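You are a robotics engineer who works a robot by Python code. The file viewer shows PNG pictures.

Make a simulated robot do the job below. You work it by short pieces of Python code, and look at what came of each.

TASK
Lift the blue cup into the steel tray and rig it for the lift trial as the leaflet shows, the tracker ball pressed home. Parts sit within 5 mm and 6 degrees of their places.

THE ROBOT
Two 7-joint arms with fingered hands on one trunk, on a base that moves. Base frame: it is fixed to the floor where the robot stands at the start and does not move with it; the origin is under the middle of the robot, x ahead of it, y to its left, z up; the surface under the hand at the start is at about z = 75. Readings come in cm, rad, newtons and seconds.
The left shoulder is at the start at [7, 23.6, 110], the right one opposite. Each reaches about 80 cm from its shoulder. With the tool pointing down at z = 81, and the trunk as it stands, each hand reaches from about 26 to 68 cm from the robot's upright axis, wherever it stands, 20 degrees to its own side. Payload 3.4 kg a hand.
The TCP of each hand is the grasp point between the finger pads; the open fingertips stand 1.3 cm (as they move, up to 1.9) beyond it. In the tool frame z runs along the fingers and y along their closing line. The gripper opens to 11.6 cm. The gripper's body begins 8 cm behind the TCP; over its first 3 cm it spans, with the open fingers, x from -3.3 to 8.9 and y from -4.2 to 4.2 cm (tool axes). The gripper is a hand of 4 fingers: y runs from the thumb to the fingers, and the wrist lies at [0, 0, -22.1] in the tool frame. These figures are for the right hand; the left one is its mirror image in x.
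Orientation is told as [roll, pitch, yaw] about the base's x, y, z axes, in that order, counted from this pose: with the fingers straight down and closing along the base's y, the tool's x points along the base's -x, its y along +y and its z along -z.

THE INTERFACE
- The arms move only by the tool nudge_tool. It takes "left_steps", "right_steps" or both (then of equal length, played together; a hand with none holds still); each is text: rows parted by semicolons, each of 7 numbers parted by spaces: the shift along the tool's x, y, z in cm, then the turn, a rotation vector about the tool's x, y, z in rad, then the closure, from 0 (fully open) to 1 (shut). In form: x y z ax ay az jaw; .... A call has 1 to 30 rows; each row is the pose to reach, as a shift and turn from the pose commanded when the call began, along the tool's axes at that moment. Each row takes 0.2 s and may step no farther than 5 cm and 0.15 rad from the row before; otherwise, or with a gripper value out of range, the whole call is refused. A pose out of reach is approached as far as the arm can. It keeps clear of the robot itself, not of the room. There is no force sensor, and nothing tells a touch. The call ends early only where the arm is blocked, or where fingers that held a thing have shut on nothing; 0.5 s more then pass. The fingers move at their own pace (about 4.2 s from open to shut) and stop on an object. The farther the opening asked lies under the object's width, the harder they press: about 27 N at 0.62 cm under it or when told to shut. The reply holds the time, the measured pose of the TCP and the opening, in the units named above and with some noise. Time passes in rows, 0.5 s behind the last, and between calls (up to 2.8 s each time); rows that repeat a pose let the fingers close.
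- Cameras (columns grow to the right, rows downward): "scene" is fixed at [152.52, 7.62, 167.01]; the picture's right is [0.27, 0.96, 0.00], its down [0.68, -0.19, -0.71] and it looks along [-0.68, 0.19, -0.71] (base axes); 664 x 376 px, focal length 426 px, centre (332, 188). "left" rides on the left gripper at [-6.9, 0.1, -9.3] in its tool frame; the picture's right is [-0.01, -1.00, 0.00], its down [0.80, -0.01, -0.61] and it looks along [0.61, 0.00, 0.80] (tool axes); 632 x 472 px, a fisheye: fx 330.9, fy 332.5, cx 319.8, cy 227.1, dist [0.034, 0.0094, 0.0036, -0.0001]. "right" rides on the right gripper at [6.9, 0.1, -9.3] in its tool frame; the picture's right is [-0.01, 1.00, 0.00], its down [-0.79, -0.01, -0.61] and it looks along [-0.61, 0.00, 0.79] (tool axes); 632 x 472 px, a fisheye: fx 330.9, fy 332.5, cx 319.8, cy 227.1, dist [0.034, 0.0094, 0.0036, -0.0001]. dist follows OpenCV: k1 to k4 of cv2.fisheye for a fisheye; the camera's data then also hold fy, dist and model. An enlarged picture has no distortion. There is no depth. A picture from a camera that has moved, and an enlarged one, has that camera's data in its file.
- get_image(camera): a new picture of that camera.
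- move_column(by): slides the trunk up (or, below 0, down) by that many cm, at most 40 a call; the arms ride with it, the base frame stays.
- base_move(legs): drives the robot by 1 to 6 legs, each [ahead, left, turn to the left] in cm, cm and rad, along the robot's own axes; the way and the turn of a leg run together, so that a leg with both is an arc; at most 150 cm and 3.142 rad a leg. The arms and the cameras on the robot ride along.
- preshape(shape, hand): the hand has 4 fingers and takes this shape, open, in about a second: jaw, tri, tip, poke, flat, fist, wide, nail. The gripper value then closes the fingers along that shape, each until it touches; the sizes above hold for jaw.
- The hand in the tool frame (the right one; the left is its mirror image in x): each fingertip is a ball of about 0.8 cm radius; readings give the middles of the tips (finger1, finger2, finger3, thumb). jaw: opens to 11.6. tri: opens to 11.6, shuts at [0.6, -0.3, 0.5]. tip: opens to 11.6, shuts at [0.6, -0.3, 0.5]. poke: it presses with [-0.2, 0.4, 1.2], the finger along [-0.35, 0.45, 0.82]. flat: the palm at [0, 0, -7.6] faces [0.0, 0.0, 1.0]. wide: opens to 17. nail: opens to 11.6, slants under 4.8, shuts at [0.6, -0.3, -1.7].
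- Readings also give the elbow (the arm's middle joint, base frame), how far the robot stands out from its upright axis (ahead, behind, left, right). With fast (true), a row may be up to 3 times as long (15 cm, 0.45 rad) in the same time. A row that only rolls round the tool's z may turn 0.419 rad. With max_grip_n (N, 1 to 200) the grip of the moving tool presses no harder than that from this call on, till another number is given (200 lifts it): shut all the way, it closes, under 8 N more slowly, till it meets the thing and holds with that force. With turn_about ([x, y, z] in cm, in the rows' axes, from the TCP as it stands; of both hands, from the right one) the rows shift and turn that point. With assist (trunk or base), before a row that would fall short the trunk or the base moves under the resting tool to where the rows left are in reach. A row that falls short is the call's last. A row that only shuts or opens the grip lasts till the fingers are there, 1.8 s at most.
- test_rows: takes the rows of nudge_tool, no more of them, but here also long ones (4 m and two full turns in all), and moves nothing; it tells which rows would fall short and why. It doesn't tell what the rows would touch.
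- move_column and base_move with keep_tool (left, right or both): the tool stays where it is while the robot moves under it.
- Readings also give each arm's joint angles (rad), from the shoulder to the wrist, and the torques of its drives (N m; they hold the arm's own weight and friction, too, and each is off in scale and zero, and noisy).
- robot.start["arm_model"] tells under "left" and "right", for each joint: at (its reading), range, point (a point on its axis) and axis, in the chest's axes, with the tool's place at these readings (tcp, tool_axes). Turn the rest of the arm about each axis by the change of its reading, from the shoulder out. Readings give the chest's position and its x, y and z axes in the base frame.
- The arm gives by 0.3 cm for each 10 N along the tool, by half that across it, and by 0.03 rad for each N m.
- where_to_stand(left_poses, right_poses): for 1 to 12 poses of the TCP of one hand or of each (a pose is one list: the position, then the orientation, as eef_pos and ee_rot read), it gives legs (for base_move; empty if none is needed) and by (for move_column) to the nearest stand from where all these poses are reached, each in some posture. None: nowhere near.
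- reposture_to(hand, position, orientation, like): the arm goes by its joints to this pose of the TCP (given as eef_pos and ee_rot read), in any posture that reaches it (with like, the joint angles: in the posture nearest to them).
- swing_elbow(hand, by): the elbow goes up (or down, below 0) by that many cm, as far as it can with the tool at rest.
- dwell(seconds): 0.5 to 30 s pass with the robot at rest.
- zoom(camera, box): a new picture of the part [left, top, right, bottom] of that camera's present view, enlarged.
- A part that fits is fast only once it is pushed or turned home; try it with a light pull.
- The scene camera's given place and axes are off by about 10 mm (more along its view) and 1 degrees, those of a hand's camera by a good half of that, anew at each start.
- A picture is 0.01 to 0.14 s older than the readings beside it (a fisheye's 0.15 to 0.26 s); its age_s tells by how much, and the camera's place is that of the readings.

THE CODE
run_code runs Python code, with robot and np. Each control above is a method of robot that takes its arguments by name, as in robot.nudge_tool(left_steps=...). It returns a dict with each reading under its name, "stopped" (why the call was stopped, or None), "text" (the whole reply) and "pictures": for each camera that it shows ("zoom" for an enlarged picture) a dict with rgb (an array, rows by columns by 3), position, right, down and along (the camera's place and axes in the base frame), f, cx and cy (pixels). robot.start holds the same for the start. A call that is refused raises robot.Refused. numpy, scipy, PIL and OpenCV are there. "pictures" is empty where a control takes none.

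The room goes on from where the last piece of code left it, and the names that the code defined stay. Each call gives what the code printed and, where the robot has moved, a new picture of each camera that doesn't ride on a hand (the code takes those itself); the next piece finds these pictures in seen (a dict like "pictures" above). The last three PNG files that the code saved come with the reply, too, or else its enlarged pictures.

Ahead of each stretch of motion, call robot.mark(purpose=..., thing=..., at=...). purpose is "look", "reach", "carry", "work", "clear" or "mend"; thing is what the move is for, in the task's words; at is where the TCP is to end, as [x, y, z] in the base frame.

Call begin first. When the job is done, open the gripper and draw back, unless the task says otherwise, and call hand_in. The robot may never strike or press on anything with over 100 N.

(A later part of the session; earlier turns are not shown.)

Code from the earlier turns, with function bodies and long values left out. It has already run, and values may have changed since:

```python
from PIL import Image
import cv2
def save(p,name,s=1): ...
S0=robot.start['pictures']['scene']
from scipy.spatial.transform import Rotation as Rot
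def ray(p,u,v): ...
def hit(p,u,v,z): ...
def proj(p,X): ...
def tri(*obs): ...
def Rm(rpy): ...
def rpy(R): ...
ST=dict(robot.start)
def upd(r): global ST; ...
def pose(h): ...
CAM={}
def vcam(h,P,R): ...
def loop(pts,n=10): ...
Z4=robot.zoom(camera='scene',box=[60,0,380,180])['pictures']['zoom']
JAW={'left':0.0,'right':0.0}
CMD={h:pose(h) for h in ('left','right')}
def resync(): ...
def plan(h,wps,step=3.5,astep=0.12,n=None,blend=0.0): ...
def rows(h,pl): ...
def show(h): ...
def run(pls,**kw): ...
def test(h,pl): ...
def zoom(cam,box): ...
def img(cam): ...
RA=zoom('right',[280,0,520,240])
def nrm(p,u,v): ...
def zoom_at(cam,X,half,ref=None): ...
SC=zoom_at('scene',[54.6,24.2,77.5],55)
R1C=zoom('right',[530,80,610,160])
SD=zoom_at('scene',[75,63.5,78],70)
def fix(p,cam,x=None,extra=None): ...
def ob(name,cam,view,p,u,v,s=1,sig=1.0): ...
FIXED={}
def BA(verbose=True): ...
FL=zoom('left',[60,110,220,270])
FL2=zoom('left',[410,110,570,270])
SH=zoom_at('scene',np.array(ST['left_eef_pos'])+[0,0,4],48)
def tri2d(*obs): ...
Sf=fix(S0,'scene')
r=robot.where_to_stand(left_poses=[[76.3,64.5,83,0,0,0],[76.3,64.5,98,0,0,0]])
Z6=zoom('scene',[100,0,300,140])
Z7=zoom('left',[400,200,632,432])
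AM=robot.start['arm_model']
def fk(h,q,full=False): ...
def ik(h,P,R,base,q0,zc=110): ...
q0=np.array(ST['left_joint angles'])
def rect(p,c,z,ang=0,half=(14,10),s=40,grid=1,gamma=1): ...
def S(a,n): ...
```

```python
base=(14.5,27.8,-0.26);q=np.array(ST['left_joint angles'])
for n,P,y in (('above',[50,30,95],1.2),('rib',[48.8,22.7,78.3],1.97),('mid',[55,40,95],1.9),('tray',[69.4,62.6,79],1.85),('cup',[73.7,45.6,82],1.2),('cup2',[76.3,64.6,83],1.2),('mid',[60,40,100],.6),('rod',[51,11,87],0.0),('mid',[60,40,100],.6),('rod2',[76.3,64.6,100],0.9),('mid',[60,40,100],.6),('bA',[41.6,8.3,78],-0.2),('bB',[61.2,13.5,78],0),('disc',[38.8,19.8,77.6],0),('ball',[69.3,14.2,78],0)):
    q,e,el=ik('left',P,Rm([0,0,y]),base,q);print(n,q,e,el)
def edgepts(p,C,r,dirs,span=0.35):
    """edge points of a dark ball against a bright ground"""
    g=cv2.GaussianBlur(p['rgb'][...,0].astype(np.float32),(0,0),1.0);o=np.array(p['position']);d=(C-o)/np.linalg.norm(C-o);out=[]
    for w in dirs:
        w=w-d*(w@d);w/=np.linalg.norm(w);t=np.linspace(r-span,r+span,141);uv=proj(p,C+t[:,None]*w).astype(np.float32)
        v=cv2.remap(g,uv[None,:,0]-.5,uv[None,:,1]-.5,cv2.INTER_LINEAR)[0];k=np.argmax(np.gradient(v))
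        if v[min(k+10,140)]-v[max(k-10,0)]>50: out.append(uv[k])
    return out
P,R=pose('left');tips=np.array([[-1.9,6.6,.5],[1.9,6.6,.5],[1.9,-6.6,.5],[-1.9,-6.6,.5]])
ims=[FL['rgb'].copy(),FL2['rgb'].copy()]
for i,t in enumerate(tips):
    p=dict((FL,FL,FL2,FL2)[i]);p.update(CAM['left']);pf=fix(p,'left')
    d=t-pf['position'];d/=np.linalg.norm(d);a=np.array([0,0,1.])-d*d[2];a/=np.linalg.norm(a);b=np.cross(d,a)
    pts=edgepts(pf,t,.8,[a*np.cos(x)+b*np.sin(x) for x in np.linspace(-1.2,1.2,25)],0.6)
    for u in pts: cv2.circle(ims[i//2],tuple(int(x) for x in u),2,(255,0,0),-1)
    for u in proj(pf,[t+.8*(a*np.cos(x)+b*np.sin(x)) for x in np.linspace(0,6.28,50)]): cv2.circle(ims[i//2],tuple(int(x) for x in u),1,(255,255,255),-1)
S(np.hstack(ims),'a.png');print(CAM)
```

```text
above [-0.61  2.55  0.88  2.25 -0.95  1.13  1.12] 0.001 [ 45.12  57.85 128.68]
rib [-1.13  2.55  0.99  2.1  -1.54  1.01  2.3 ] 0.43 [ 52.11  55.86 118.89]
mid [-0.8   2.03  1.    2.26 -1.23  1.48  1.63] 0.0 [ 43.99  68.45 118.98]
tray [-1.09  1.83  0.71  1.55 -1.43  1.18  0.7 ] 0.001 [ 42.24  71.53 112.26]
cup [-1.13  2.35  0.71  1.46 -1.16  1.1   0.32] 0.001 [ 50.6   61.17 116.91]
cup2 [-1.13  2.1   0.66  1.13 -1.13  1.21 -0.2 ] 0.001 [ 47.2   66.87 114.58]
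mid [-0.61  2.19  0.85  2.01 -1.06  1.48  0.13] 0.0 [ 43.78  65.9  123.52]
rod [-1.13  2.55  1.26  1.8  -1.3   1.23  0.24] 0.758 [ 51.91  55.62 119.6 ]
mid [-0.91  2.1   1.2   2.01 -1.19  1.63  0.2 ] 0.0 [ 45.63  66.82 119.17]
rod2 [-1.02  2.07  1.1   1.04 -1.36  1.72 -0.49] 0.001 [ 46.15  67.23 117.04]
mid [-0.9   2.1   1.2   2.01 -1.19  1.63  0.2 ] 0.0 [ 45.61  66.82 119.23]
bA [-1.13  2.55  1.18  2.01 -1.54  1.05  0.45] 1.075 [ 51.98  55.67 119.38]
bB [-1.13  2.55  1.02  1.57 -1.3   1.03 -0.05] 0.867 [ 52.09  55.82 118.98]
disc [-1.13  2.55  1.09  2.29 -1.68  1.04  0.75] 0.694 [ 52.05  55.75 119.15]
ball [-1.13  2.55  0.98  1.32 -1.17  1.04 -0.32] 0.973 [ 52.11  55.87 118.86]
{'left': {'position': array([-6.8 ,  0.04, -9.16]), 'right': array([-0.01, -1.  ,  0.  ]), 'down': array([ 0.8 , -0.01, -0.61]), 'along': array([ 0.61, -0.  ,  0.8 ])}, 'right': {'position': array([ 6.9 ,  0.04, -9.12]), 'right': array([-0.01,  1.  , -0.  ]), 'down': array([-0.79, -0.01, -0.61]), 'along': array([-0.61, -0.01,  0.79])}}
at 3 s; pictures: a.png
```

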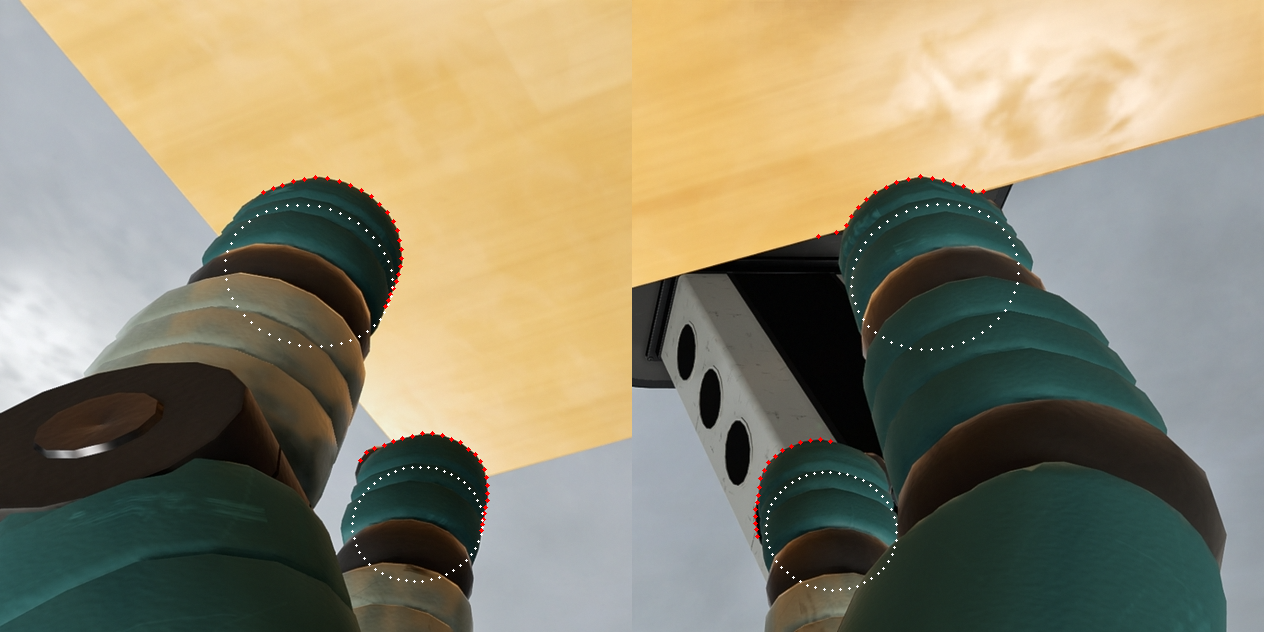

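```python
rng=np.random.default_rng(0);rg=np.array(AM['left']['range'])
def margin(q): return np.min(np.r_[q-rg[:,0],rg[:,1]-q])
sols=[]
for i in range(60):
    q,e,el=ik('left',[50,30,92],Rm([0,0,1.0]),base,rng.uniform(rg[:,0],rg[:,1]))
    if e<0.003: sols.append((margin(q),q,el))
for m,q,el in sorted(sols,key=lambda s:-s[0])[:14]: print(round(m,2),q,el)
TAN=[]
for i,t in enumerate(tips):
    p=dict((FL,FL,FL2,FL2)[i]);p.update(CAM['left']);pf=fix(p,'left')
    d=t-pf['position'];d/=np.linalg.norm(d);a=np.array([0,0,1.])-d*d[2];a/=np.linalg.norm(a);b=np.cross(d,a)
    pts=edgepts(pf,t,.8,[a*np.cos(x)+b*np.sin(x) for x in np.linspace(-1.2,1.2,25)],0.6)
    if i==0: pts=[u for u in pts if u[1]<275]
    if i==1: pts=[u for u in pts if u[0]>385 and u[1]<505]
    if i==3: pts=[u for u in pts if u[0]>212]
    if i==2: pts=[u for u in pts if u[1]<510]
    D=np.array([ray(pf,*u)[1] for u in pts]);c=np.linalg.lstsq(D,np.ones(len(D)),rcond=None)[0];ang=np.arccos(1/np.linalg.norm(c));c/=np.linalg.norm(c)
    print(i,'centre px',proj(pf,pf['position']+c*10),'pred',proj(pf,t),'r',np.sin(ang)*np.linalg.norm(t-pf['position']))
    TAN.append((p,t,proj(pf,pf['position']+c*10)[0]))
```

```text
0.25 [ 2.32  0.66 -2.15  2.27 -1.14  1.18  1.03] [ 48.15  58.55 124.71]
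0.25 [ 1.98  0.78 -1.82  2.27 -1.32  1.42  1.12] [ 50.75  60.23 117.96]
0.25 [ 1.82  0.8  -1.66  2.27 -1.38  1.52  1.15] [ 51.44  60.43 115.02]
0.16 [-0.98  2.41  1.14  2.27 -1.23  1.3   1.08] [ 49.59  59.59 121.48]
0.12 [-0.89  2.44  1.05  2.27 -1.19  1.23  1.06] [ 48.83  59.07 123.3 ]
0.11 [ 1.26  0.73 -1.13  2.27  1.54 -1.9  -1.97] [ 52.02  58.85 104.54]
0.02 [ 1.15  0.68 -1.02  2.27  1.49 -1.99 -1.97] [ 51.71  57.93 102.07]
0.02 [-0.7   2.55  0.88  2.27  2.08 -1.08 -2.16] [ 46.77  57.42 127.15]
0.02 [-0.7   2.55  0.88  2.27 -1.06  1.08  0.98] [ 46.77  57.42 127.15]
0.02 [-0.7   2.55  0.88  2.27 -1.06  1.08  0.98] [ 46.77  57.42 127.15]
0.02 [ 1.15  0.68 -1.02  2.27  1.49 -1.99 -1.97] [ 51.71  57.93 102.07]
0.02 [ 1.14  0.68 -1.01  2.27 -1.66  1.99  1.17] [ 51.71  57.93 102.06]
0.02 [-1.13  2.37  1.29  2.27 -1.31  1.4   1.12] [ 50.58  60.16 118.55]
0.02 [ 1.14  0.68 -1.01  2.27 -1.66  1.99  1.17] [ 51.71  57.93 102.06]
0 centre px [[326.31 246.64]] pred [[312.35 277.03]] r 0.7588410289667122
1 centre px [[426.87 489.24]] pred [[419.68 523.96]] r 0.7794007204068089
2 centre px [[188.8  499.05]] pred [[197.6  530.86]] r 0.8120370916257698
3 centre px [[284.86 251.65]] pred [[300.   277.81]] r 0.7978076739676697
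at 3 s; pictures: none, as the robot has not moved
```

```python
for i,(p,t,uv) in enumerate(TAN):
    ob('tip%d'%i,'left','Ltool',p,uv[0],uv[1],1,3.0);FIXED['tip%d'%i]=(t,0.04)
P,R=pose('left')
for i,uv in ((0,(904,549)),(3,(343,624)),(2,(300,548))):
    ob('wtip%d'%i,'scene','S',SH,*uv,2,1.5);FIXED['wtip%d'%i]=(P+R@tips[i],0.08)
ob('ring','scene','S',SC,671,380,2);ob('ring','right','R0',RA,603,578,1.5,3)
PT=BA()
def best(P,R,base,zc=110):
    b=None
    for q1 in (1.3,1.7,2.1,2.5):
        q,e,el=ik('left',P,R,base,[q1,0.5,-q1,1.6,-1.3,1.4,0],zc)
        if b is None or (e>0.003,-margin(q))<(b[1]>0.003,-margin(b[0])): b=(q,e,el)
    return b
for base in ((14.5,27.8,-0.26),(16,23,-0.26),(17.5,24,-0.12),(19.5,22,0)):
    print(base)
    for n,P,y in (('rib',[48.8,22.7,78.3],1.97),('tray',[69.4,62.6,79],1.85),('cup2',[76.3,64.6,83],1.2),('rod',[51,11,87],0.0),('rod2',[76.3,64.6,100],0.9),('bA',[41.6,8.3,78],-0.2),('bA',[41.6,8.3,92],-0.2),('bB',[61.2,13.5,78],0),('disc',[38.8,19.8,77.6],0),('ball',[69.3,14.2,78],0)):
        q,e,el=best(P,Rm([0,0,y]),base);print('  ',n,q,e,el,round(margin(q),2))
```

```text
scene [ 0.57  0.12 -0.85] [-0.24  0.34 -0.03] sd [0.53 0.58 0.57] [0.25 0.22 0.18]
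left [ 0.36  0.39 -0.03] [-0.1  -0.11  0.08] sd [0.1  0.1  0.08] [0.34 0.26 0.18]
right [ 0.11  0.3  -0.38] [0.03 0.4  0.77] sd [0.2  0.25 0.21] [0.28 0.19 0.18]
bA [41.31  8.29 78.81] sd [0.18 0.17 0.2 ]
bB [61.   13.54 78.8 ] sd [0.18 0.17 0.22]
ball [69.13 14.23 77.35] sd [0.2  0.18 0.25]
blue [73.51 45.7  85.33] sd [0.22 0.2  0.27]
d+x [42.41 20.56 76.48] sd [0.18 0.15 0.2 ]
d+y [37.69 23.7  76.43] sd [0.18 0.14 0.2 ]
d-x [34.63 19.01 76.44] sd [0.19 0.16 0.21]
d-y [39.3  15.91 76.48] sd [0.19 0.16 0.21]
disc [38.5  19.8  77.79] sd [0.18 0.15 0.2 ]
leaf [ 74.32  -0.12 101.4 ] sd [0.31 0.22 0.27]
ring [55.17 25.5  76.72] sd [0.23 0.15 0.25]
rod [50.74 10.97 88.96] sd [0.17 0.15 0.18]
stand [77.45  2.41 75.01] sd [0.26 0.23 0.32]
tip0 [-1.89  6.6   0.5 ] sd [0.03 0.04 0.04]
tip1 [1.88 6.61 0.51] sd [0.04 0.04 0.04]
tip2 [ 1.89 -6.61  0.5 ] sd [0.04 0.04 0.04]
tip3 [-1.87 -6.6   0.49] sd [0.04 0.04 0.04]
white [47.   42.99 85.24] sd [0.25 0.21 0.28]
wtip0 [ 34.2   49.91 105.1 ] sd [0.08 0.07 0.07]
wtip2 [ 30.42  36.68 105.09] sd [0.08 0.06 0.07]
wtip3 [ 34.22  36.71 105.1 ] sd [0.08 0.06 0.07]
rms 0.33236946617414326 []
(14.5, 27.8, -0.26)
   rib [ 1.67  0.42 -1.97  2.04 -1.66  1.21  2.28] 0.0 [ 54.47  50.52 111.48] 0.47
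   tray [ 1.19  1.39 -1.41  1.55 -1.63  1.36  0.71] 0.0 [ 41.03  72.27 107.65] 0.65
   cup2 [ 1.66  1.16 -1.88  1.13 -1.44  1.38 -0.15] 0.0 [ 46.32  68.33 110.45] 0.62
   rod [ 1.72  0.08 -1.75  1.59 -1.42  1.4   0.17] 0.001 [ 53.21  41.04 113.83] 0.48
   rod2 [ 2.23  1.04 -2.24  1.04 -1.26  1.67 -0.5 ] 0.0 [ 45.93  66.89 118.39] 0.33
   bA [ 1.37 -0.09 -1.72  1.62 -1.78  1.45  0.22] 0.0 [ 51.21  36.87 104.25] 0.31
   bA [ 1.82 -0.08 -1.63  1.67 -1.33  1.46  0.22] 0.0 [ 51.1   37.08 116.68] 0.32
   bB [ 1.37  0.14 -1.62  1.27 -1.73  1.44 -0.16] 0.0 [ 53.34  42.67 104.6 ] 0.54
   disc [ 1.86  0.06 -2.1   2.14 -1.59  0.99  0.7 ] 0.0 [ 52.71  41.05 116.43] 0.37
   ball [ 1.38  0.01 -1.59  0.82 -1.69  1.42 -0.49] 0.001 [ 52.38  39.27 104.88] 0.41
(16, 23, -0.26)
   rib [ 1.26  0.68 -1.62  2.23 -1.92  1.52  2.22] 0.0 [ 53.6   52.69 102.84] 0.29
   tray [ 1.15  1.49 -1.4   1.53 -1.6   1.33  0.59] 0.001 [ 40.24  68.75 108.48] 0.68
   cup2 [ 1.66  1.24 -1.88  1.11 -1.44  1.39 -0.26] 0.0 [ 46.07  65.11 110.32] 0.62
   rod [ 1.75  0.24 -1.76  1.83 -1.44  1.38  0.25] 0.001 [ 55.54  40.66 114.38] 0.62
   rod2 [ 2.28  1.12 -2.27  1.01 -1.31  1.69 -0.61] 0.0 [ 45.95  63.78 117.73] 0.3
   bA [ 1.36  0.06 -1.73  1.86 -1.82  1.47  0.32] 0.0 [ 54.09  35.77 103.84] 0.46
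   bA [ 1.84  0.06 -1.63  1.91 -1.33  1.44  0.32] 0.001 [ 53.87  35.94 117.32] 0.46
   bB [ 1.57  0.3  -1.87  1.54 -1.56  1.27 -0.07] 0.0 [ 56.    42.18 109.19] 0.69
   disc [ 1.88  0.17 -2.15  2.33 -1.71  0.98  0.81] 0.0 [ 54.79  39.14 116.86] 0.18
   ball [ 1.53  0.23 -1.84  1.18 -1.5   1.3  -0.37] 0.001 [ 55.79  40.46 108.13] 0.64
(17.5, 24, -0.12)
   rib [ 1.66  0.37 -1.97  2.11 -1.69  1.21  2.27] 0.0 [ 54.18  50.64 111.34] 0.4
   tray [ 1.23  1.27 -1.42  1.51 -1.66  1.39  0.64] 0.0 [ 40.28  70.34 106.9 ] 0.62
   cup2 [ 1.63  1.02 -1.86  1.07 -1.43  1.38 -0.22] 0.0 [ 46.11  66.25 110.38] 0.62
   rod [ 1.53  0.04 -1.56  1.69 -1.61  1.58  0.2 ] 0.0 [ 54.03  41.31 108.92] 0.43
   rod2 [ 2.15  0.91 -2.19  0.97 -1.21  1.65 -0.58] 0.001 [ 45.78  64.55 118.84] 0.36
   bA [ 1.36 -0.15 -1.74  1.72 -1.8   1.47  0.25] 0.0 [ 51.99  36.63 103.98] 0.26
   bA [ 1.84 -0.14 -1.6   1.77 -1.32  1.45  0.24] 0.0 [ 51.82  36.8  117.07] 0.26
   bB [ 1.37  0.09 -1.64  1.37 -1.74  1.44 -0.15] 0.0 [ 53.71  42.78 104.51] 0.49
   disc [ 1.86 -0.   -2.08  2.22 -1.64  0.99  0.72] 0.0 [ 53.16  40.73 116.46] 0.29
   ball [ 1.38 -0.02 -1.61  0.95 -1.71  1.43 -0.46] 0.0 [ 53.18  39.78 104.77] 0.38
(19.5, 22, 0)
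   rib [ 1.65  0.3  -1.96  2.12 -1.7   1.22  2.23] 0.0 [ 53.21  50.86 111.22] 0.39
   tray [ 1.63  1.12 -1.94  1.45 -1.5   1.27  0.59] 0.0 [ 40.7   68.84 109.99] 0.63
   cup2 [ 1.61  0.87 -1.84  0.98 -1.41  1.39 -0.28] 0.0 [ 46.04  64.55 110.18] 0.62
   rod [ 1.53 -0.04 -1.57  1.71 -1.61  1.58  0.18] 0.0 [ 53.45  41.37 108.95] 0.36
   rod2 [ 2.06  0.76 -2.14  0.87 -1.17  1.64 -0.65] 0.0 [ 45.84  62.6  118.93] 0.37
   bA [ 1.35 -0.22 -1.76  1.76 -1.81  1.47  0.24] 0.0 [ 51.63  36.78 103.82] 0.18
   bA [ 1.85 -0.21 -1.58  1.81 -1.32  1.45  0.23] 0.0 [ 51.44  36.92 117.2 ] 0.19
   bB [ 1.37  0.   -1.66  1.38 -1.75  1.44 -0.17] 0.0 [ 53.06  42.61 104.48] 0.4
   disc [ 1.85 -0.06 -2.06  2.25 -1.66  1.    0.7 ] 0.0 [ 52.72  41.15 116.31] 0.27
   ball [ 1.38 -0.12 -1.63  0.95 -1.71  1.43 -0.49] 0.0 [ 52.58  39.4  104.76] 0.28
at 3 s; pictures: none, as the robot has not moved
```

```python
robot.mark(purpose='reach',thing='black nest plate',at=[57.7,58.9,105.5])
r=upd(robot.base_move(legs=[[11.8,27.2,-0.26]]));print(r['text']);resync()
L1=img('left');save(L1,'a.png',1.5);R2=img('right');save(R2,'b.png',1.5)
```

```text
time_s: 5.7
left_eef_pos: [57.58, 58.88, 105.45]
left_ee_rot: [-0.002, 0.004, -0.258]
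left_grip_width: 11.58
left_shape: jaw
left_fingertips: [[-1.91, 6.68, 0.51], [1.88, 6.61, 0.54], [1.93, -6.59, 0.46], [-1.87, -6.65, 0.48]]
left_joint angles: [0.473, 2.262, -0.295, 1.977, -0.908, 1.564, -1.435]
left_joint torques: [3.24, 5.17, 6.54, -1.8, 0.08, 0.06, -0.08]
left_elbow: [28.54, 68.38, 126.13]
right_eef_pos: [49.49, -12.61, 109.91]
right_ee_rot: [0.001, -0.422, -0.061]
right_grip_width: 11.59
right_shape: jaw
right_fingertips: [[1.91, 6.5, 0.5], [-1.93, 6.67, 0.55], [-1.89, -6.54, 0.55], [1.87, -6.64, 0.48]]
right_joint angles: [2.14, 1.297, -1.487, 2.084, -1.361, 1.691, 2.203]
right_joint torques: [7.66, -2.12, 4.94, -2.26, -0.27, -0.38, 0.05]
right_elbow: [17.52, -26.12, 115.85]
trunk travel left (down, up): [-60.6, 33.4]
robot x, y, heading: [15.05, 25.43, -0.258]
stands out: [47.3, 26.3, 52.1, 55.7]
chest position: [15.31, 25.15, 109.84]
chest axes: [[0.9667, -0.2559, -0.0019], [0.2559, 0.9667, -0.0009], [0.0021, 0.0003, 1.0]]
at 6 s; pictures: scene, a.png, b.png
```

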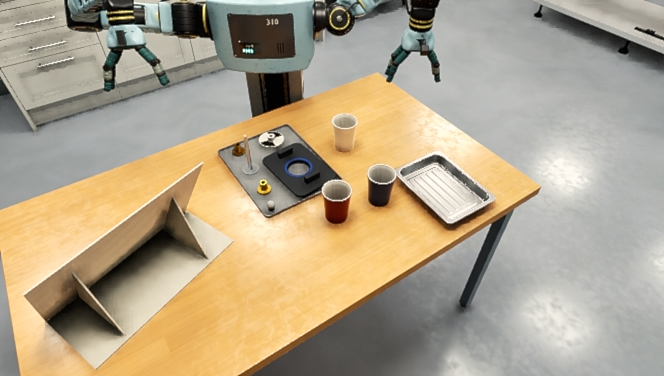

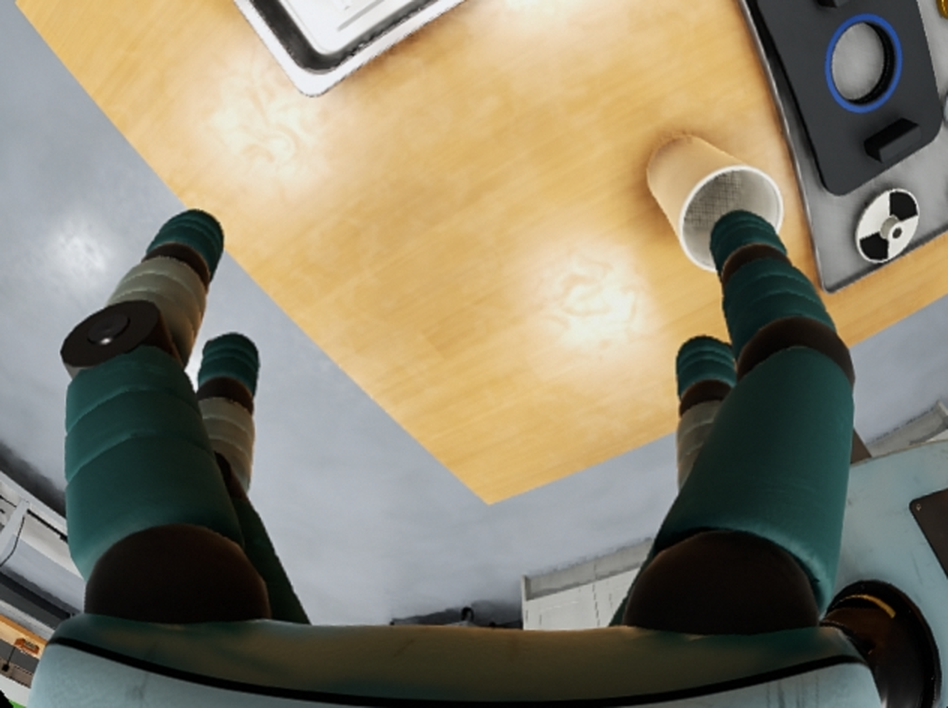

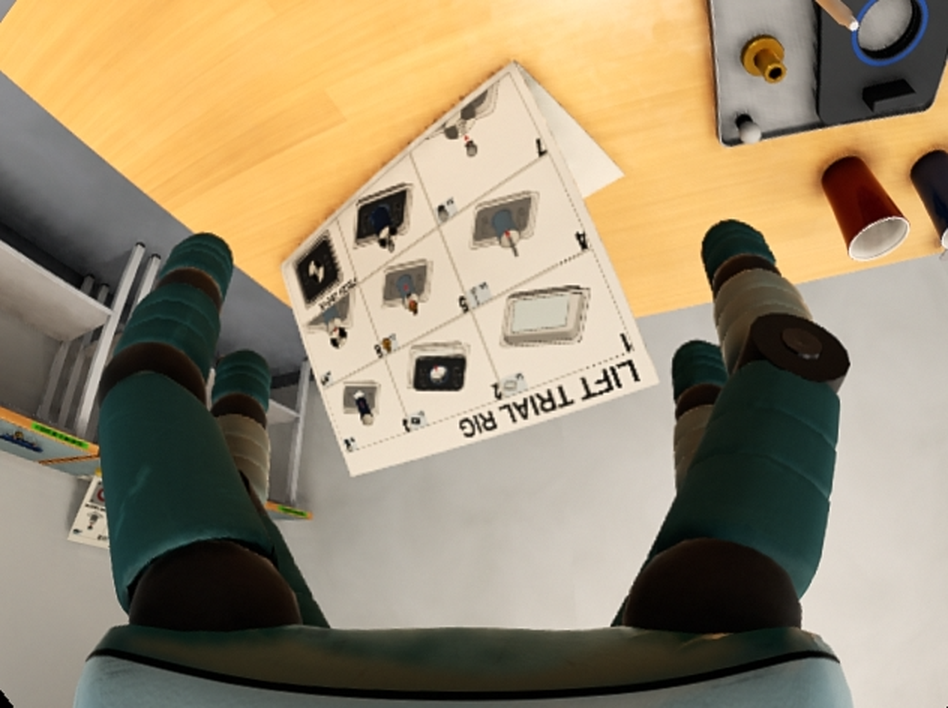

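```python
L1A=zoom('left',[540,0,632,92]);L1B=zoom('left',[545,105,632,192]);L1C=zoom('left',[150,0,320,170]);R2A=zoom('right',[470,0,590,120])
S(np.vstack([np.hstack([L1A['rgb'],L1B['rgb']]),np.hstack([L1C['rgb'],R2A['rgb']])]),'a.png')
base=(15.1,25.3,-0.258)
qa=np.array(ST['left_joint angles'])
for q1 in (1.7,2.0,2.3):
    qb,e,el=ik('left',[48.5,24,99],Rm([0,0,1.97]),base,[q1,0.5,-q1+.4,2.1,-1.3,1.4,2.2]);print(qb,e,el)
qb,e,el=ik('left',[48.5,24,99],Rm([0,0,1.97]),base,[2.0,0.5,-1.6,2.1,-1.3,1.4,2.2])
Rb=Rot.from_euler('z',base[2]).as_matrix()
for t in np.linspace(0,1,9):
    P,T,pts,_=fk('left',qa+(qb-qa)*t,True);print(Rb@P+[base[0],base[1],110],(Rb@T)[:,2],Rb@pts[3]+[base[0],base[1],110])
test('left',plan('left',[([48.5,24,99],Rm([0,0,1.97]),0)]));
```

```text
[ 1.8   0.63 -1.4   2.16 -1.25  1.71  2.23] 0.0 [ 53.46  53.6  115.92]
[ 2.02  0.64 -1.61  2.16 -1.14  1.56  2.17] 0.0 [ 51.85  54.28 120.28]
[ 2.24  0.61 -1.81  2.16 -1.03  1.42  2.1 ] 0.0 [ 49.68  54.29 124.38]
[ 57.01  58.91 105.76] [ 0.  0. -1.] [ 28.05  68.42 126.29]
[ 57.19  56.74 102.6 ] [-0.   -0.19 -0.98] [ 28.86  71.47 120.88]
[ 57.73  52.26 100.27] [-0.04 -0.35 -0.94] [ 31.43  72.84 115.84]
[57.96 46.28 99.21] [-0.09 -0.44 -0.89] [ 35.39  72.53 111.97]
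[57.28 39.76 99.28] [-0.16 -0.47 -0.87] [ 40.13  70.71 109.9 ]
[55.49 33.64 99.87] [-0.21 -0.42 -0.88] [ 44.87  67.64 109.91]
[ 52.87  28.71 100.28] [-0.21 -0.32 -0.92] [ 48.81  63.65 111.94]
[50.16 25.44 99.99] [-0.14 -0.17 -0.97] [ 51.29  59.09 115.61]
[48.3  24.01 99.  ] [ 0.  0. -1.] [ 51.85  54.28 120.28]
every row is in reach
left fingertips at the last pose, as now bent (base frame): [[41.4, 23.1, 98.6], [42.9, 19.6, 98.6], [55.0, 24.8, 98.6], [53.6, 28.3, 98.6]]
at 6 s; pictures: scene, a.png
```

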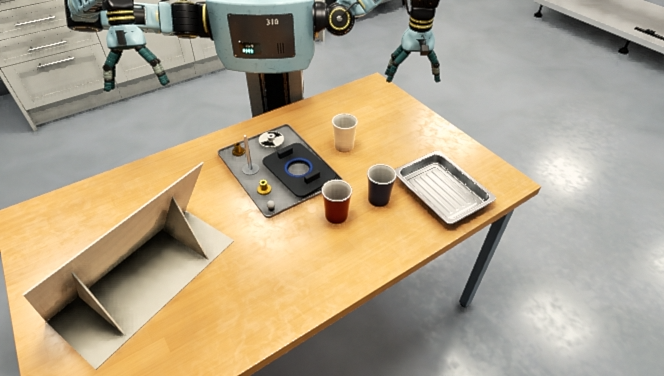

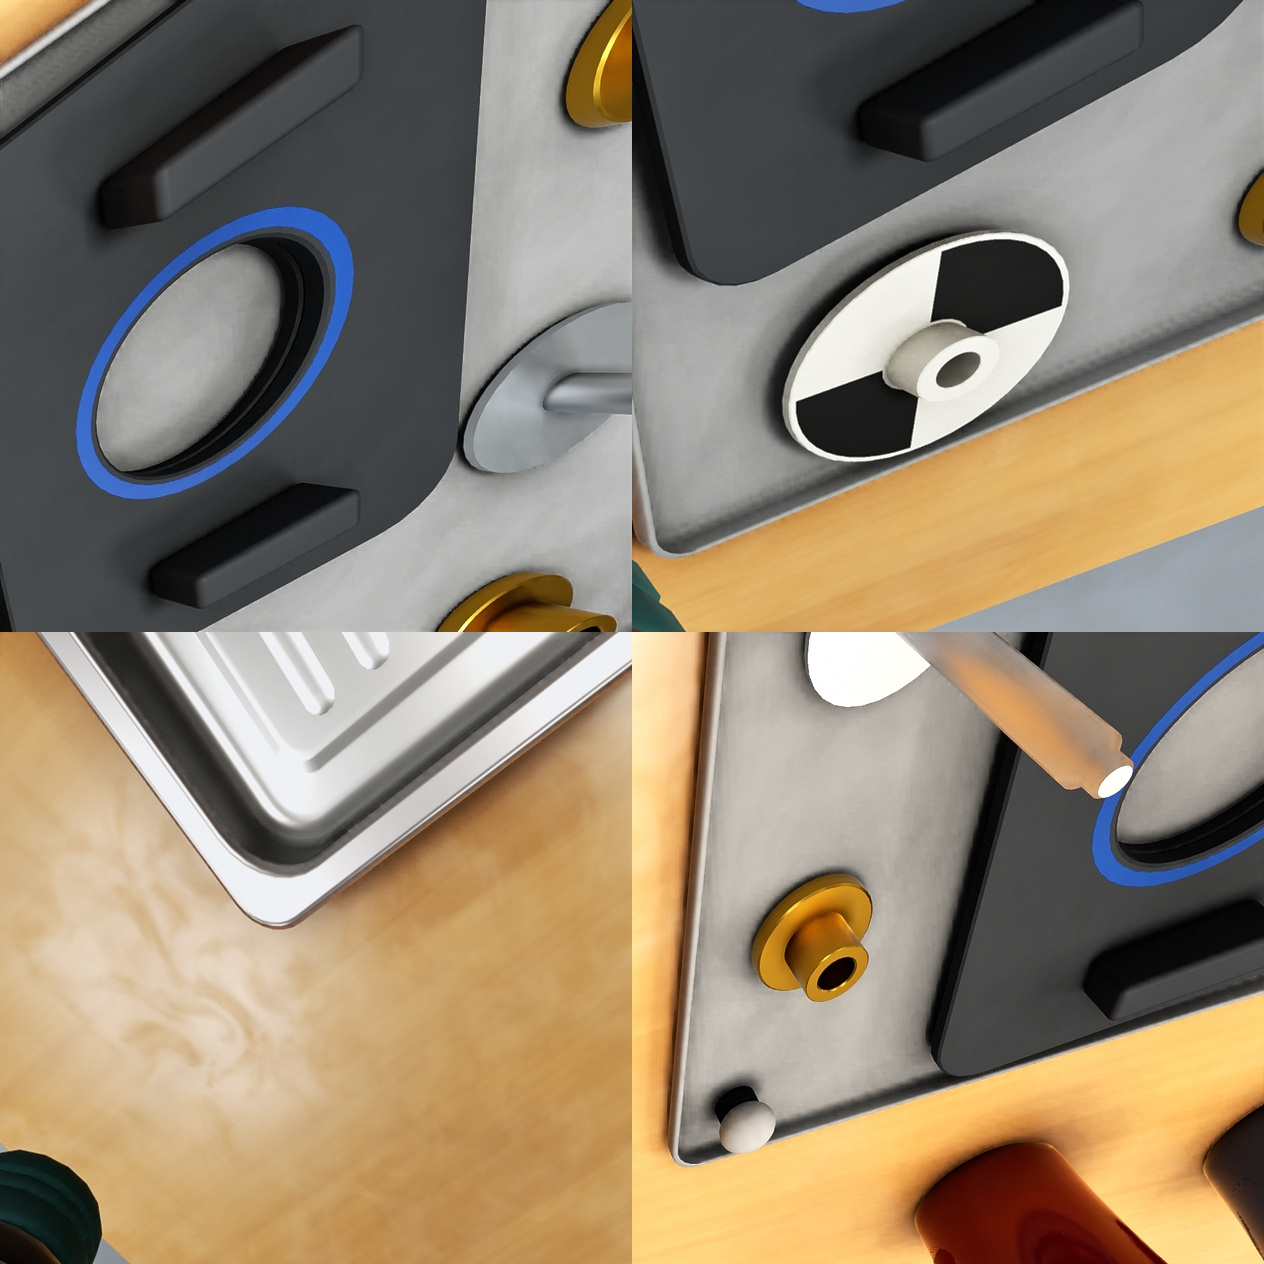

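```python
ob('disc','left','L1',L1B,959-632,369)
for n,uv in (('d+x',(941,251)),('d-y',(1062,304)),('d+y',(797,402)),('d-x',(910,449))): ob(n,'left','L1',L1B,uv[0]-632,uv[1])
ob('rod','right','R2',R2A,1115-632,781-632);ob('bB','right','R2',R2A,837-632,974-632);ob('ball','right','R2',R2A,747-632,1126-632)
ob('trib1','left','L1',L1C,319,712-632,1,3);ob('trib1','scene','S',SD,566,228,2,2)
ob('trib2','left','L1',L1C,375,668-632,1,3);ob('trib2','scene','S',SD,510,253,2,2)
robot.mark(purpose='reach',thing='black nest plate',at=[48.5,22.7,98])
r=upd(robot.reposture_to(hand='left',position=[48.5,22.7,98],orientation=[0,0,1.97],like=[2.0,0.6,-1.62,2.16,-1.14,1.56,2.17]));print(r['stopped']);resync();show('left')
L2=img('left');save(L2,'a.png',1.5)
```

```text
None
left pos [48.51 22.71 98.09] cmd [48.51 22.71 98.09] rot [0.002, 0.002, 1.969] w 11.58 
  q [2.009, 0.592, -1.623, 2.145, -1.162, 1.534, 2.194] tq [7.97, 0.18, 7.69, -0.88, 0.14, 0.1, -0.05] elbow [52.58, 52.91, 120.08] chest [15.28, 24.97, 109.85] t 9.8
at 10 s; pictures: scene, a.png
```

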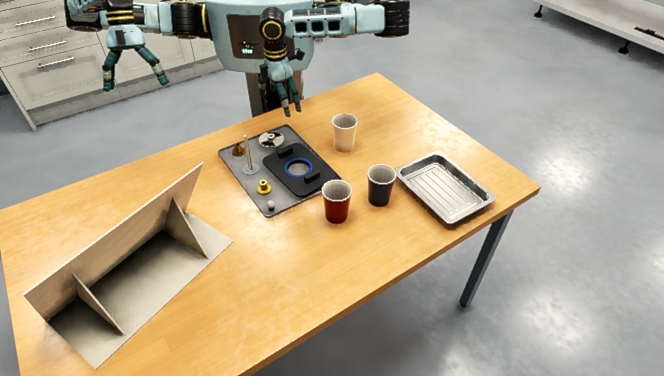

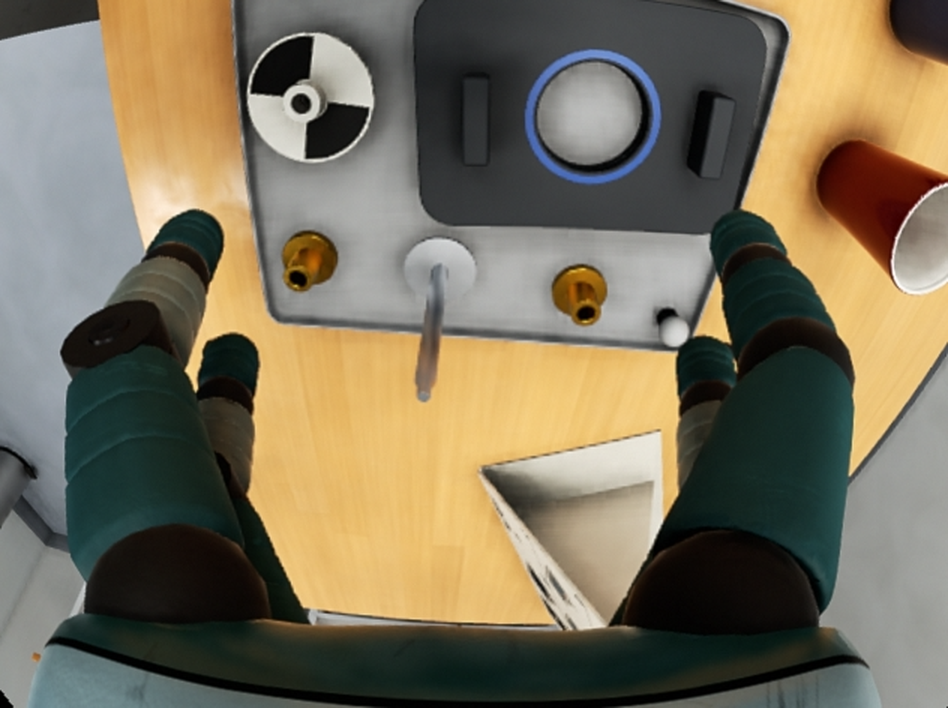

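```python
L2A=zoom('left',[155,15,260,120]);L2B=zoom('left',[180,140,320,280]);L2C=zoom('left',[360,160,470,270]);L2D=zoom('left',[270,0,520,200])
S(np.vstack([np.hstack([L2A['rgb'],L2B['rgb']]),np.hstack([L2C['rgb'],L2D['rgb']])]),'a.png')
```

```text
at 10 s; pictures: a.png
```

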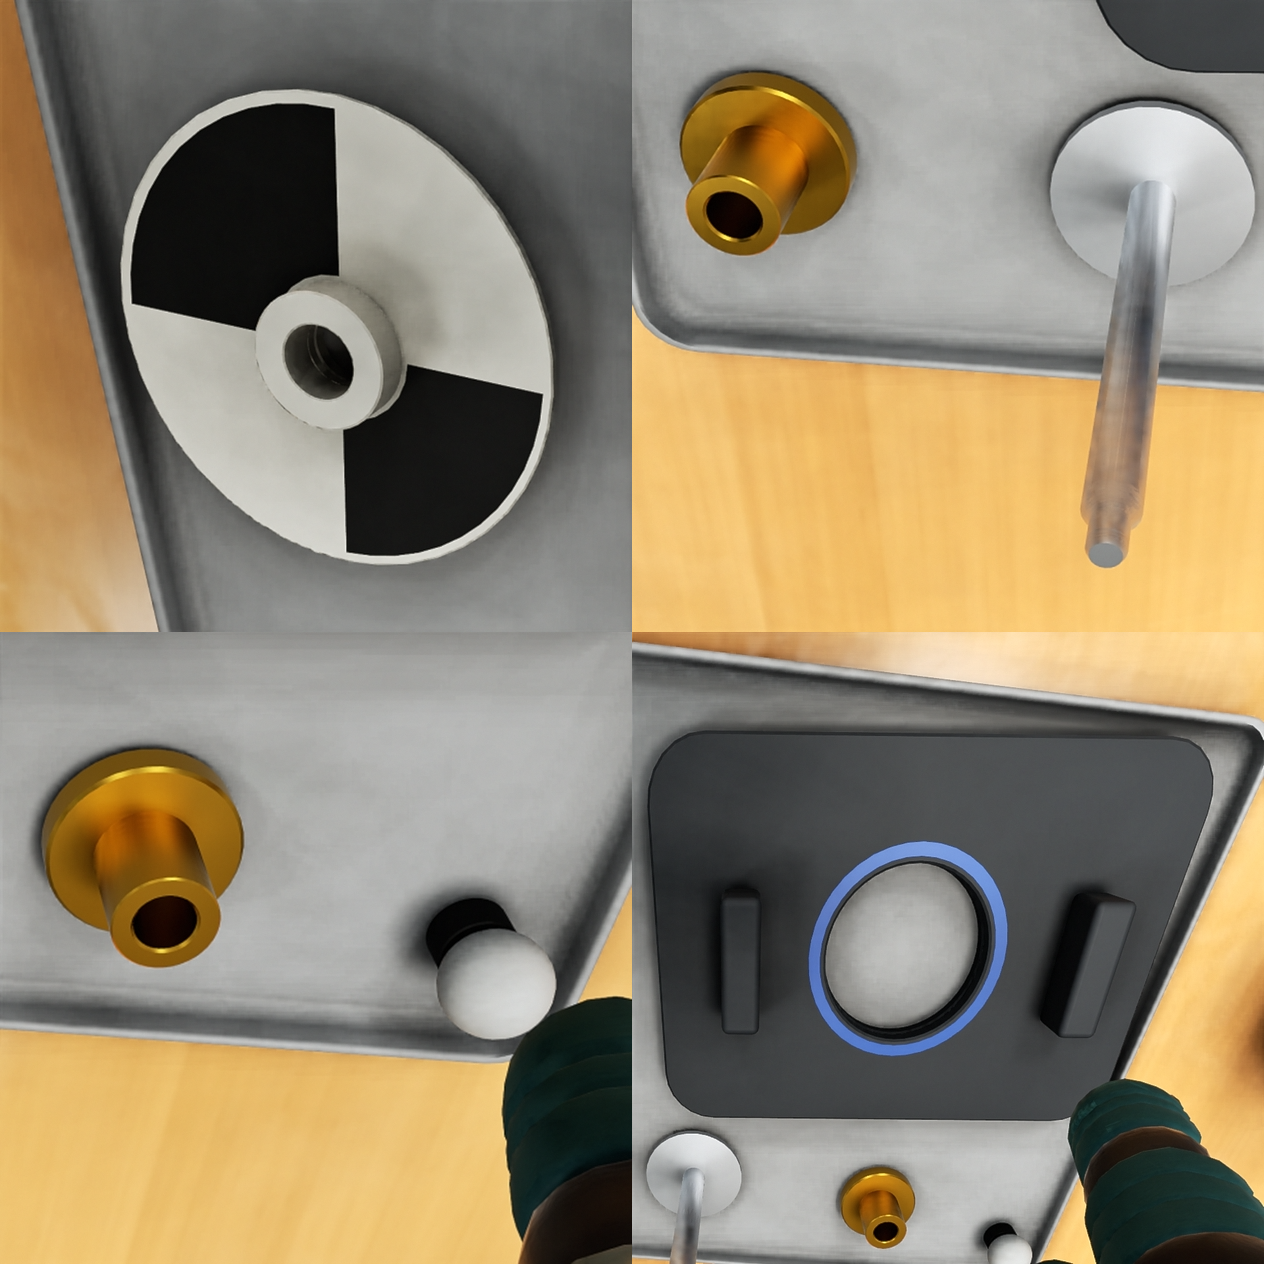

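```python
ob('disc','left','L2',L2A,318.5,362)
for n,uv in (('d+x',(543,394)),('d-y',(346,551)),('d+y',(335,109)),('d-x',(132,303))): ob(n,'left','L2',L2A,*uv)
ob('bA','left','L2',L2B,734-632,215);ob('rod','left','L2',L2B,1106-632,555);ob('bB','left','L2',L2C,165,922-632);ob('ball','left','L2',L2C,496,983-632)
PT=BA()
a=rect(fix(L2D,'left'),PT['ring'],79.2,0.401,half=(12,8.5),gamma=.6,s=30);b=rect(fix(L2D,'left'),PT['ring'],76.75,0.401,half=(12,8.5),gamma=.6,s=30);S(np.hstack([a,b]),'a.png')
a=rect(fix(SD,'scene'),[76.3,64.6],78.7,0.28,half=(14,11),s=30);b=rect(fix(L1C,'left'),[76.3,64.6],78.7,0.28,half=(14,11),s=30);S(np.hstack([a,b]),'b.png')
```

```text
scene [ 0.5  -0.02 -0.45] [-0.23  0.38 -0.07] sd [0.38 0.43 0.35] [0.18 0.16 0.1 ]
left [0.38 0.4  0.05] [-0.18 -0.13  0.11] sd [0.07 0.08 0.07] [0.16 0.13 0.11]
right [ 0.18  0.19 -0.46] [-0.12  0.44  0.84] sd [0.16 0.14 0.12] [0.15 0.14 0.15]
bA [41.21  8.42 78.8 ] sd [0.08 0.1  0.12]
bB [60.88 13.65 78.85] sd [0.08 0.09 0.12]
ball [69.01 14.34 77.43] sd [0.1  0.09 0.13]
blue [73.37 45.71 85.44] sd [0.14 0.13 0.18]
d+x [42.32 20.69 76.45] sd [0.07 0.08 0.12]
d+y [37.6  23.81 76.48] sd [0.08 0.08 0.12]
d-x [34.49 19.11 76.49] sd [0.09 0.09 0.13]
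d-y [39.21 16.   76.51] sd [0.08 0.09 0.13]
disc [38.4  19.89 77.83] sd [0.07 0.08 0.12]
leaf [ 74.2   -0.03 101.42] sd [0.27 0.16 0.17]
ring [55.06 25.58 76.79] sd [0.16 0.09 0.19]
rod [50.63 11.07 88.99] sd [0.07 0.09 0.1 ]
stand [77.31  2.53 75.09] sd [0.18 0.14 0.21]
tip0 [-1.89  6.59  0.5 ] sd [0.03 0.04 0.04]
tip1 [1.88 6.6  0.51] sd [0.04 0.03 0.04]
tip2 [ 1.89 -6.6   0.5 ] sd [0.04 0.03 0.04]
tip3 [-1.87 -6.59  0.49] sd [0.04 0.04 0.04]
trib1 [66.44 66.45 75.22] sd [0.12 0.15 0.28]
trib2 [67.04 64.12 75.21] sd [0.11 0.14 0.27]
white [46.9  43.03 85.3 ] sd [0.19 0.19 0.23]
wtip0 [ 34.19  49.9  105.11] sd [0.08 0.06 0.07]
wtip2 [ 30.42  36.69 105.1 ] sd [0.08 0.06 0.06]
wtip3 [ 34.21  36.71 105.11] sd [0.08 0.06 0.06]
rms 0.4763512209464777 [('d-y', 'L1', array([-0.3,  1.7])), ('d-x', 'L1', array([ 0.3, -1.7])), ('ball', 'R2', array([-0. ,  1.5]))]
at 10 s; pictures: a.png, b.png
```

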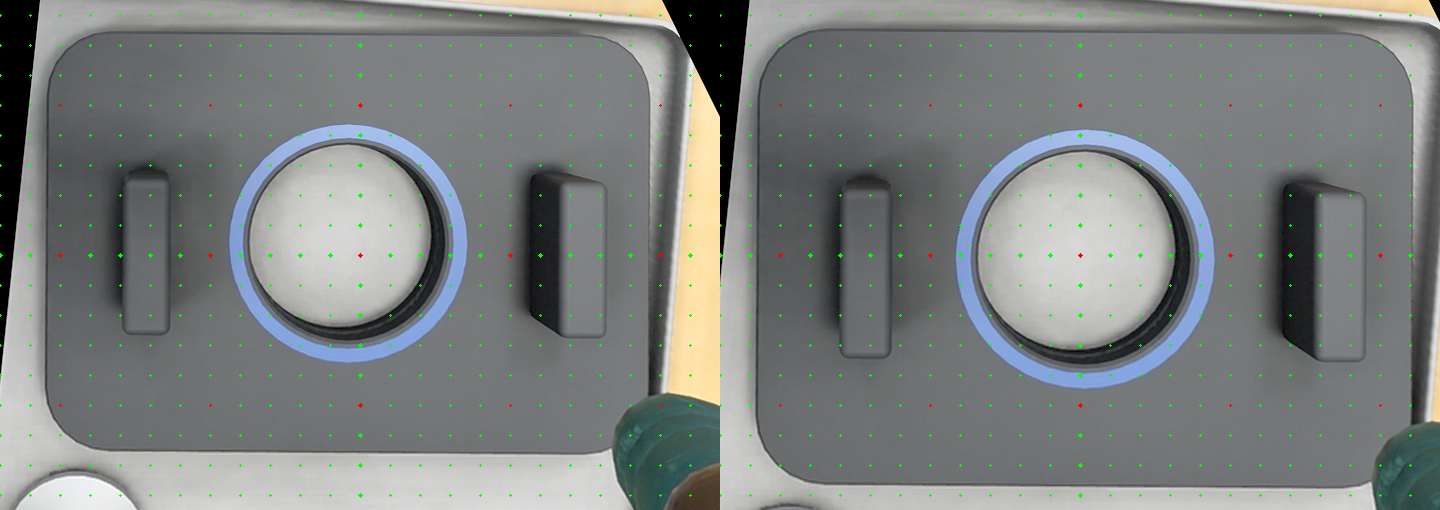

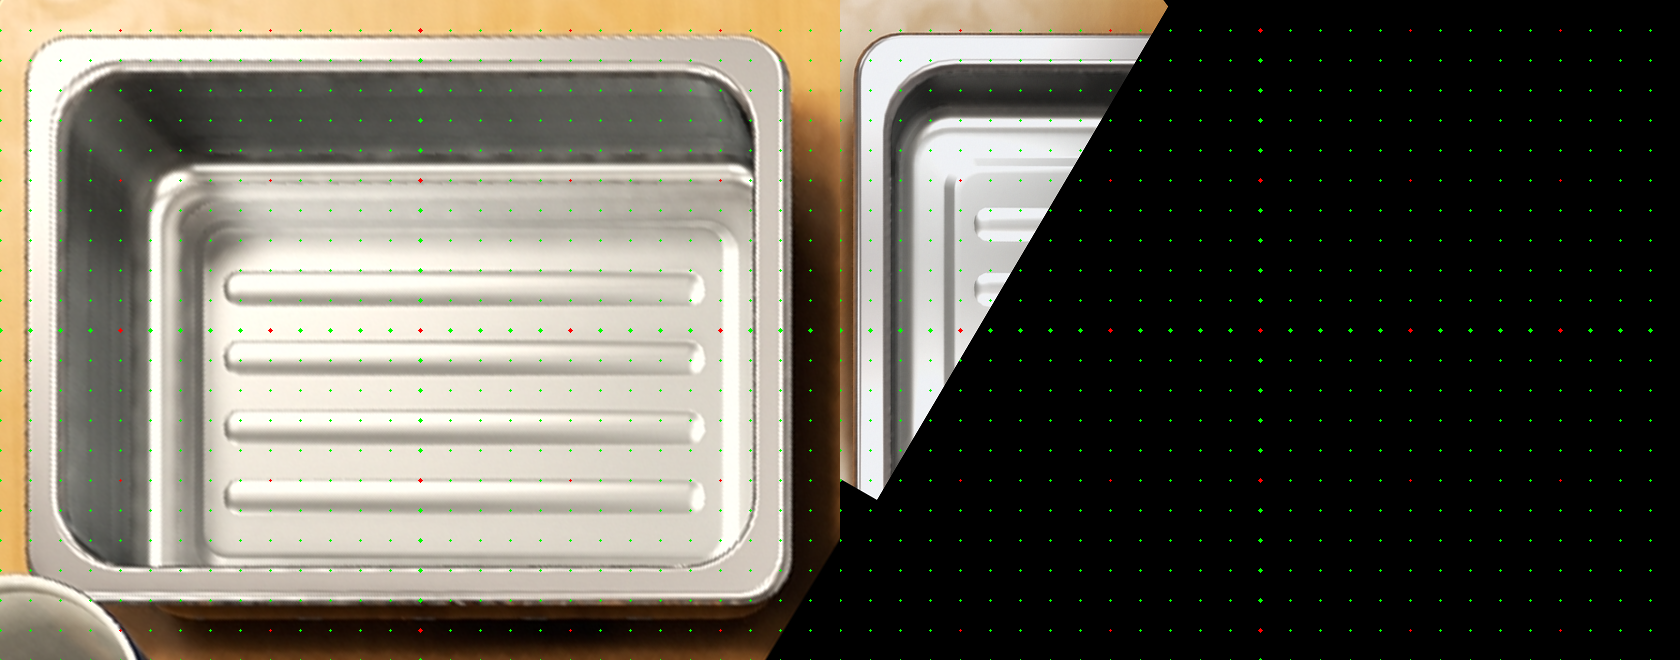

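```python
def ease(h,wps,n,jaw_by=0.8,blend=0.0,pw=1.6):
    """n rows along the waypoints, slowing towards the end"""
    fine=plan(h,wps,n=400,blend=blend);out=[];j0=JAW[h];j1=fine[-1][2]
    for k in range(1,n+1):
        t=k/n;s=1-(1-t**1.15)**pw;P,R,_=fine[max(0,int(round(s*400))-1)]
        out.append((P,R,j0+(j1-j0)*min(1,t/jaw_by)))
    prev=CMD[h];ms=ma=0
    for P,R,_ in out: ms=max(ms,np.linalg.norm(P-prev[0]));ma=max(ma,Rot.from_matrix(prev[1].T@R).magnitude());prev=(P,R)
    if ms>4.8 or ma>0.145: return ease(h,wps,n+1,jaw_by,blend,pw)
    return out
def Y(y): return Rm([0,0,y])
def go(wps,n,kw={},**k): return run({'left':ease('left',wps,n,**k)},**kw)
robot.mark(purpose='reach',thing='black nest plate',at=[48.52,22.75,78.9])
go([([48.52,22.75,78.9],Y(0.394+np.pi/2),0.66)],14);print(ST['left_fingertips'])
L3=img('left');save(L3,'a.png',1.5);save(zoom_at('scene',[50,23,80],50),'b.png',1.5)
```

```text
left pos [48.37 22.6  78.95] cmd [48.52 22.75 78.9 ] rot [0.002, 0.002, 1.969] w 3.91 
  q [1.691, 0.518, -1.979, 2.168, -1.684, 1.222, 2.304] tq [7.91, -0.49, 7.3, 0.5, 0.01, 0.02, -0.03] elbow [55.08, 50.63, 111.57] chest [15.29, 24.96, 109.83] t 12.9
[[-1.88, 2.74, 0.53], [1.85, 2.82, 0.49], [1.94, -2.83, 0.49], [-1.93, -2.71, 0.51]]
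at 13 s; pictures: scene, a.png, b.png
```

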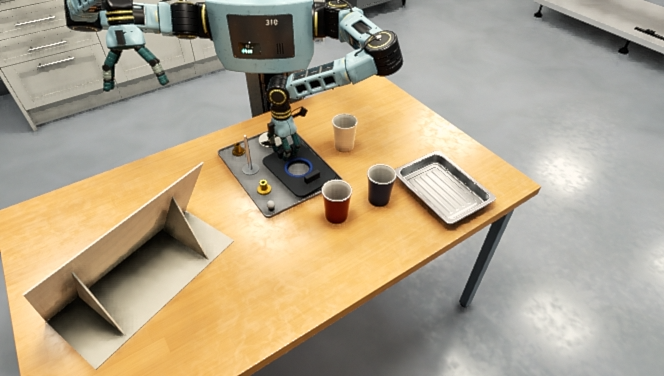

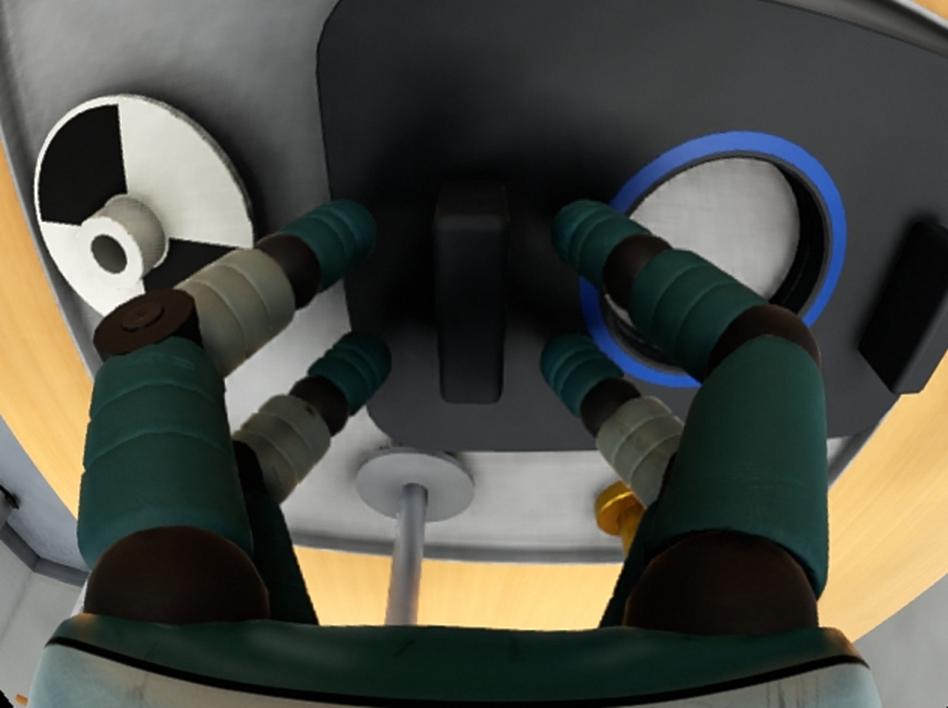

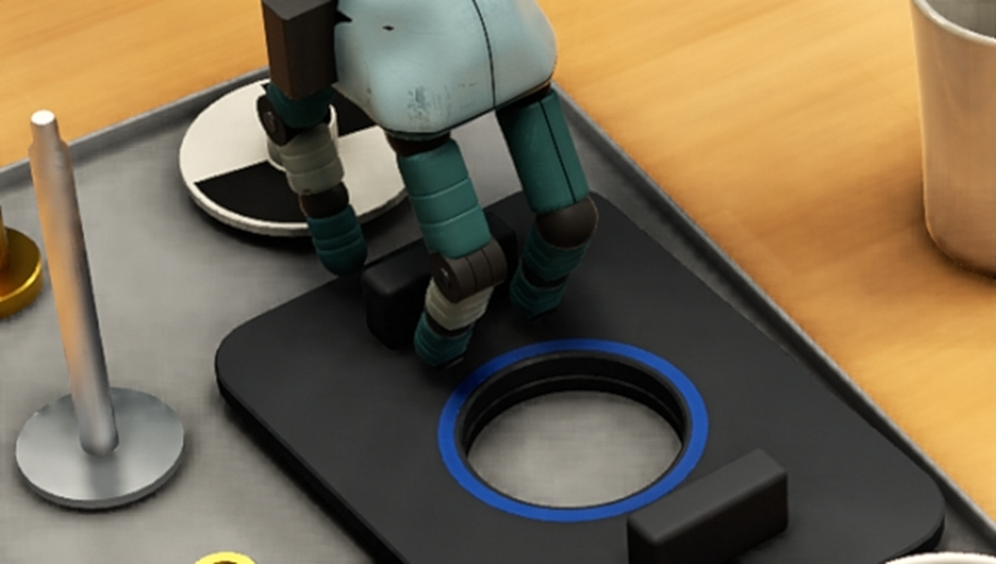

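```python
def hold(j,n=1,h='left'): return [(CMD[h][0],CMD[h][1],j)]*n
def chain(*segs):
    """segs: functions that give rows from the present command; planned one behind the other"""
    c,j=CMD['left'],JAW['left'];out=[]
    for s in segs:
        pl=s();out+=pl;CMD['left']=(pl[-1][0],pl[-1][1]);JAW['left']=pl[-1][2]
    CMD['left'],JAW['left']=c,j;return out
L3A=zoom('left',[10,50,180,220])
run({'left':chain(lambda:plan('left',[([48.62,22.85,78.25],None,0.76)],n=2),lambda:hold(1,2))});print(ST['left_fingertips'])
G0=img('left');G0pose=pose('left')
robot.mark(purpose='carry',thing='black nest plate',at=[48.6,22.9,84])
go([([48.62,22.9,84],None,1)],6);print(ST['left_fingertips'])
G1=img('left');S(np.hstack([G0['rgb'],G1['rgb']]),'a.png');SP=zoom_at('scene',[55,25,82],60);save(SP,'b.png',1.5)
```

```text
left pos [48.51 22.85 78.15] cmd [48.62 22.85 78.25] rot [-0.004, -0.001, 1.968] w 2.14 
  q [1.677, 0.515, -1.991, 2.157, -1.702, 1.215, 2.304] tq [8.56, -0.27, 6.8, 0.55, 0.2, 0.3, 0.03] elbow [54.94, 50.6, 111.32] chest [15.29, 24.96, 109.83] t 14.7
[[-1.85, 1.2, 0.24], [1.89, 1.17, 0.18], [1.88, -1.31, 0.12], [-1.9, -1.38, 0.21]]
left pos [48.59 22.96 84.  ] cmd [48.62 22.9  84.  ] rot [0.0, -0.004, 1.97] w 2.14 
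  q [1.792, 0.557, -1.897, 2.208, -1.539, 1.297, 2.272] tq [8.9, 0.18, 8.3, 0.4, 0.03, 0.27, -0.06] elbow [54.5, 51.86, 114.56] chest [15.3, 24.96, 109.84] t 16.4
[[-1.85, 1.2, 0.24], [1.89, 1.17, 0.18], [1.95, -1.33, 0.27], [-1.9, -1.38, 0.21]]
at 16 s; pictures: scene, a.png, b.png
```

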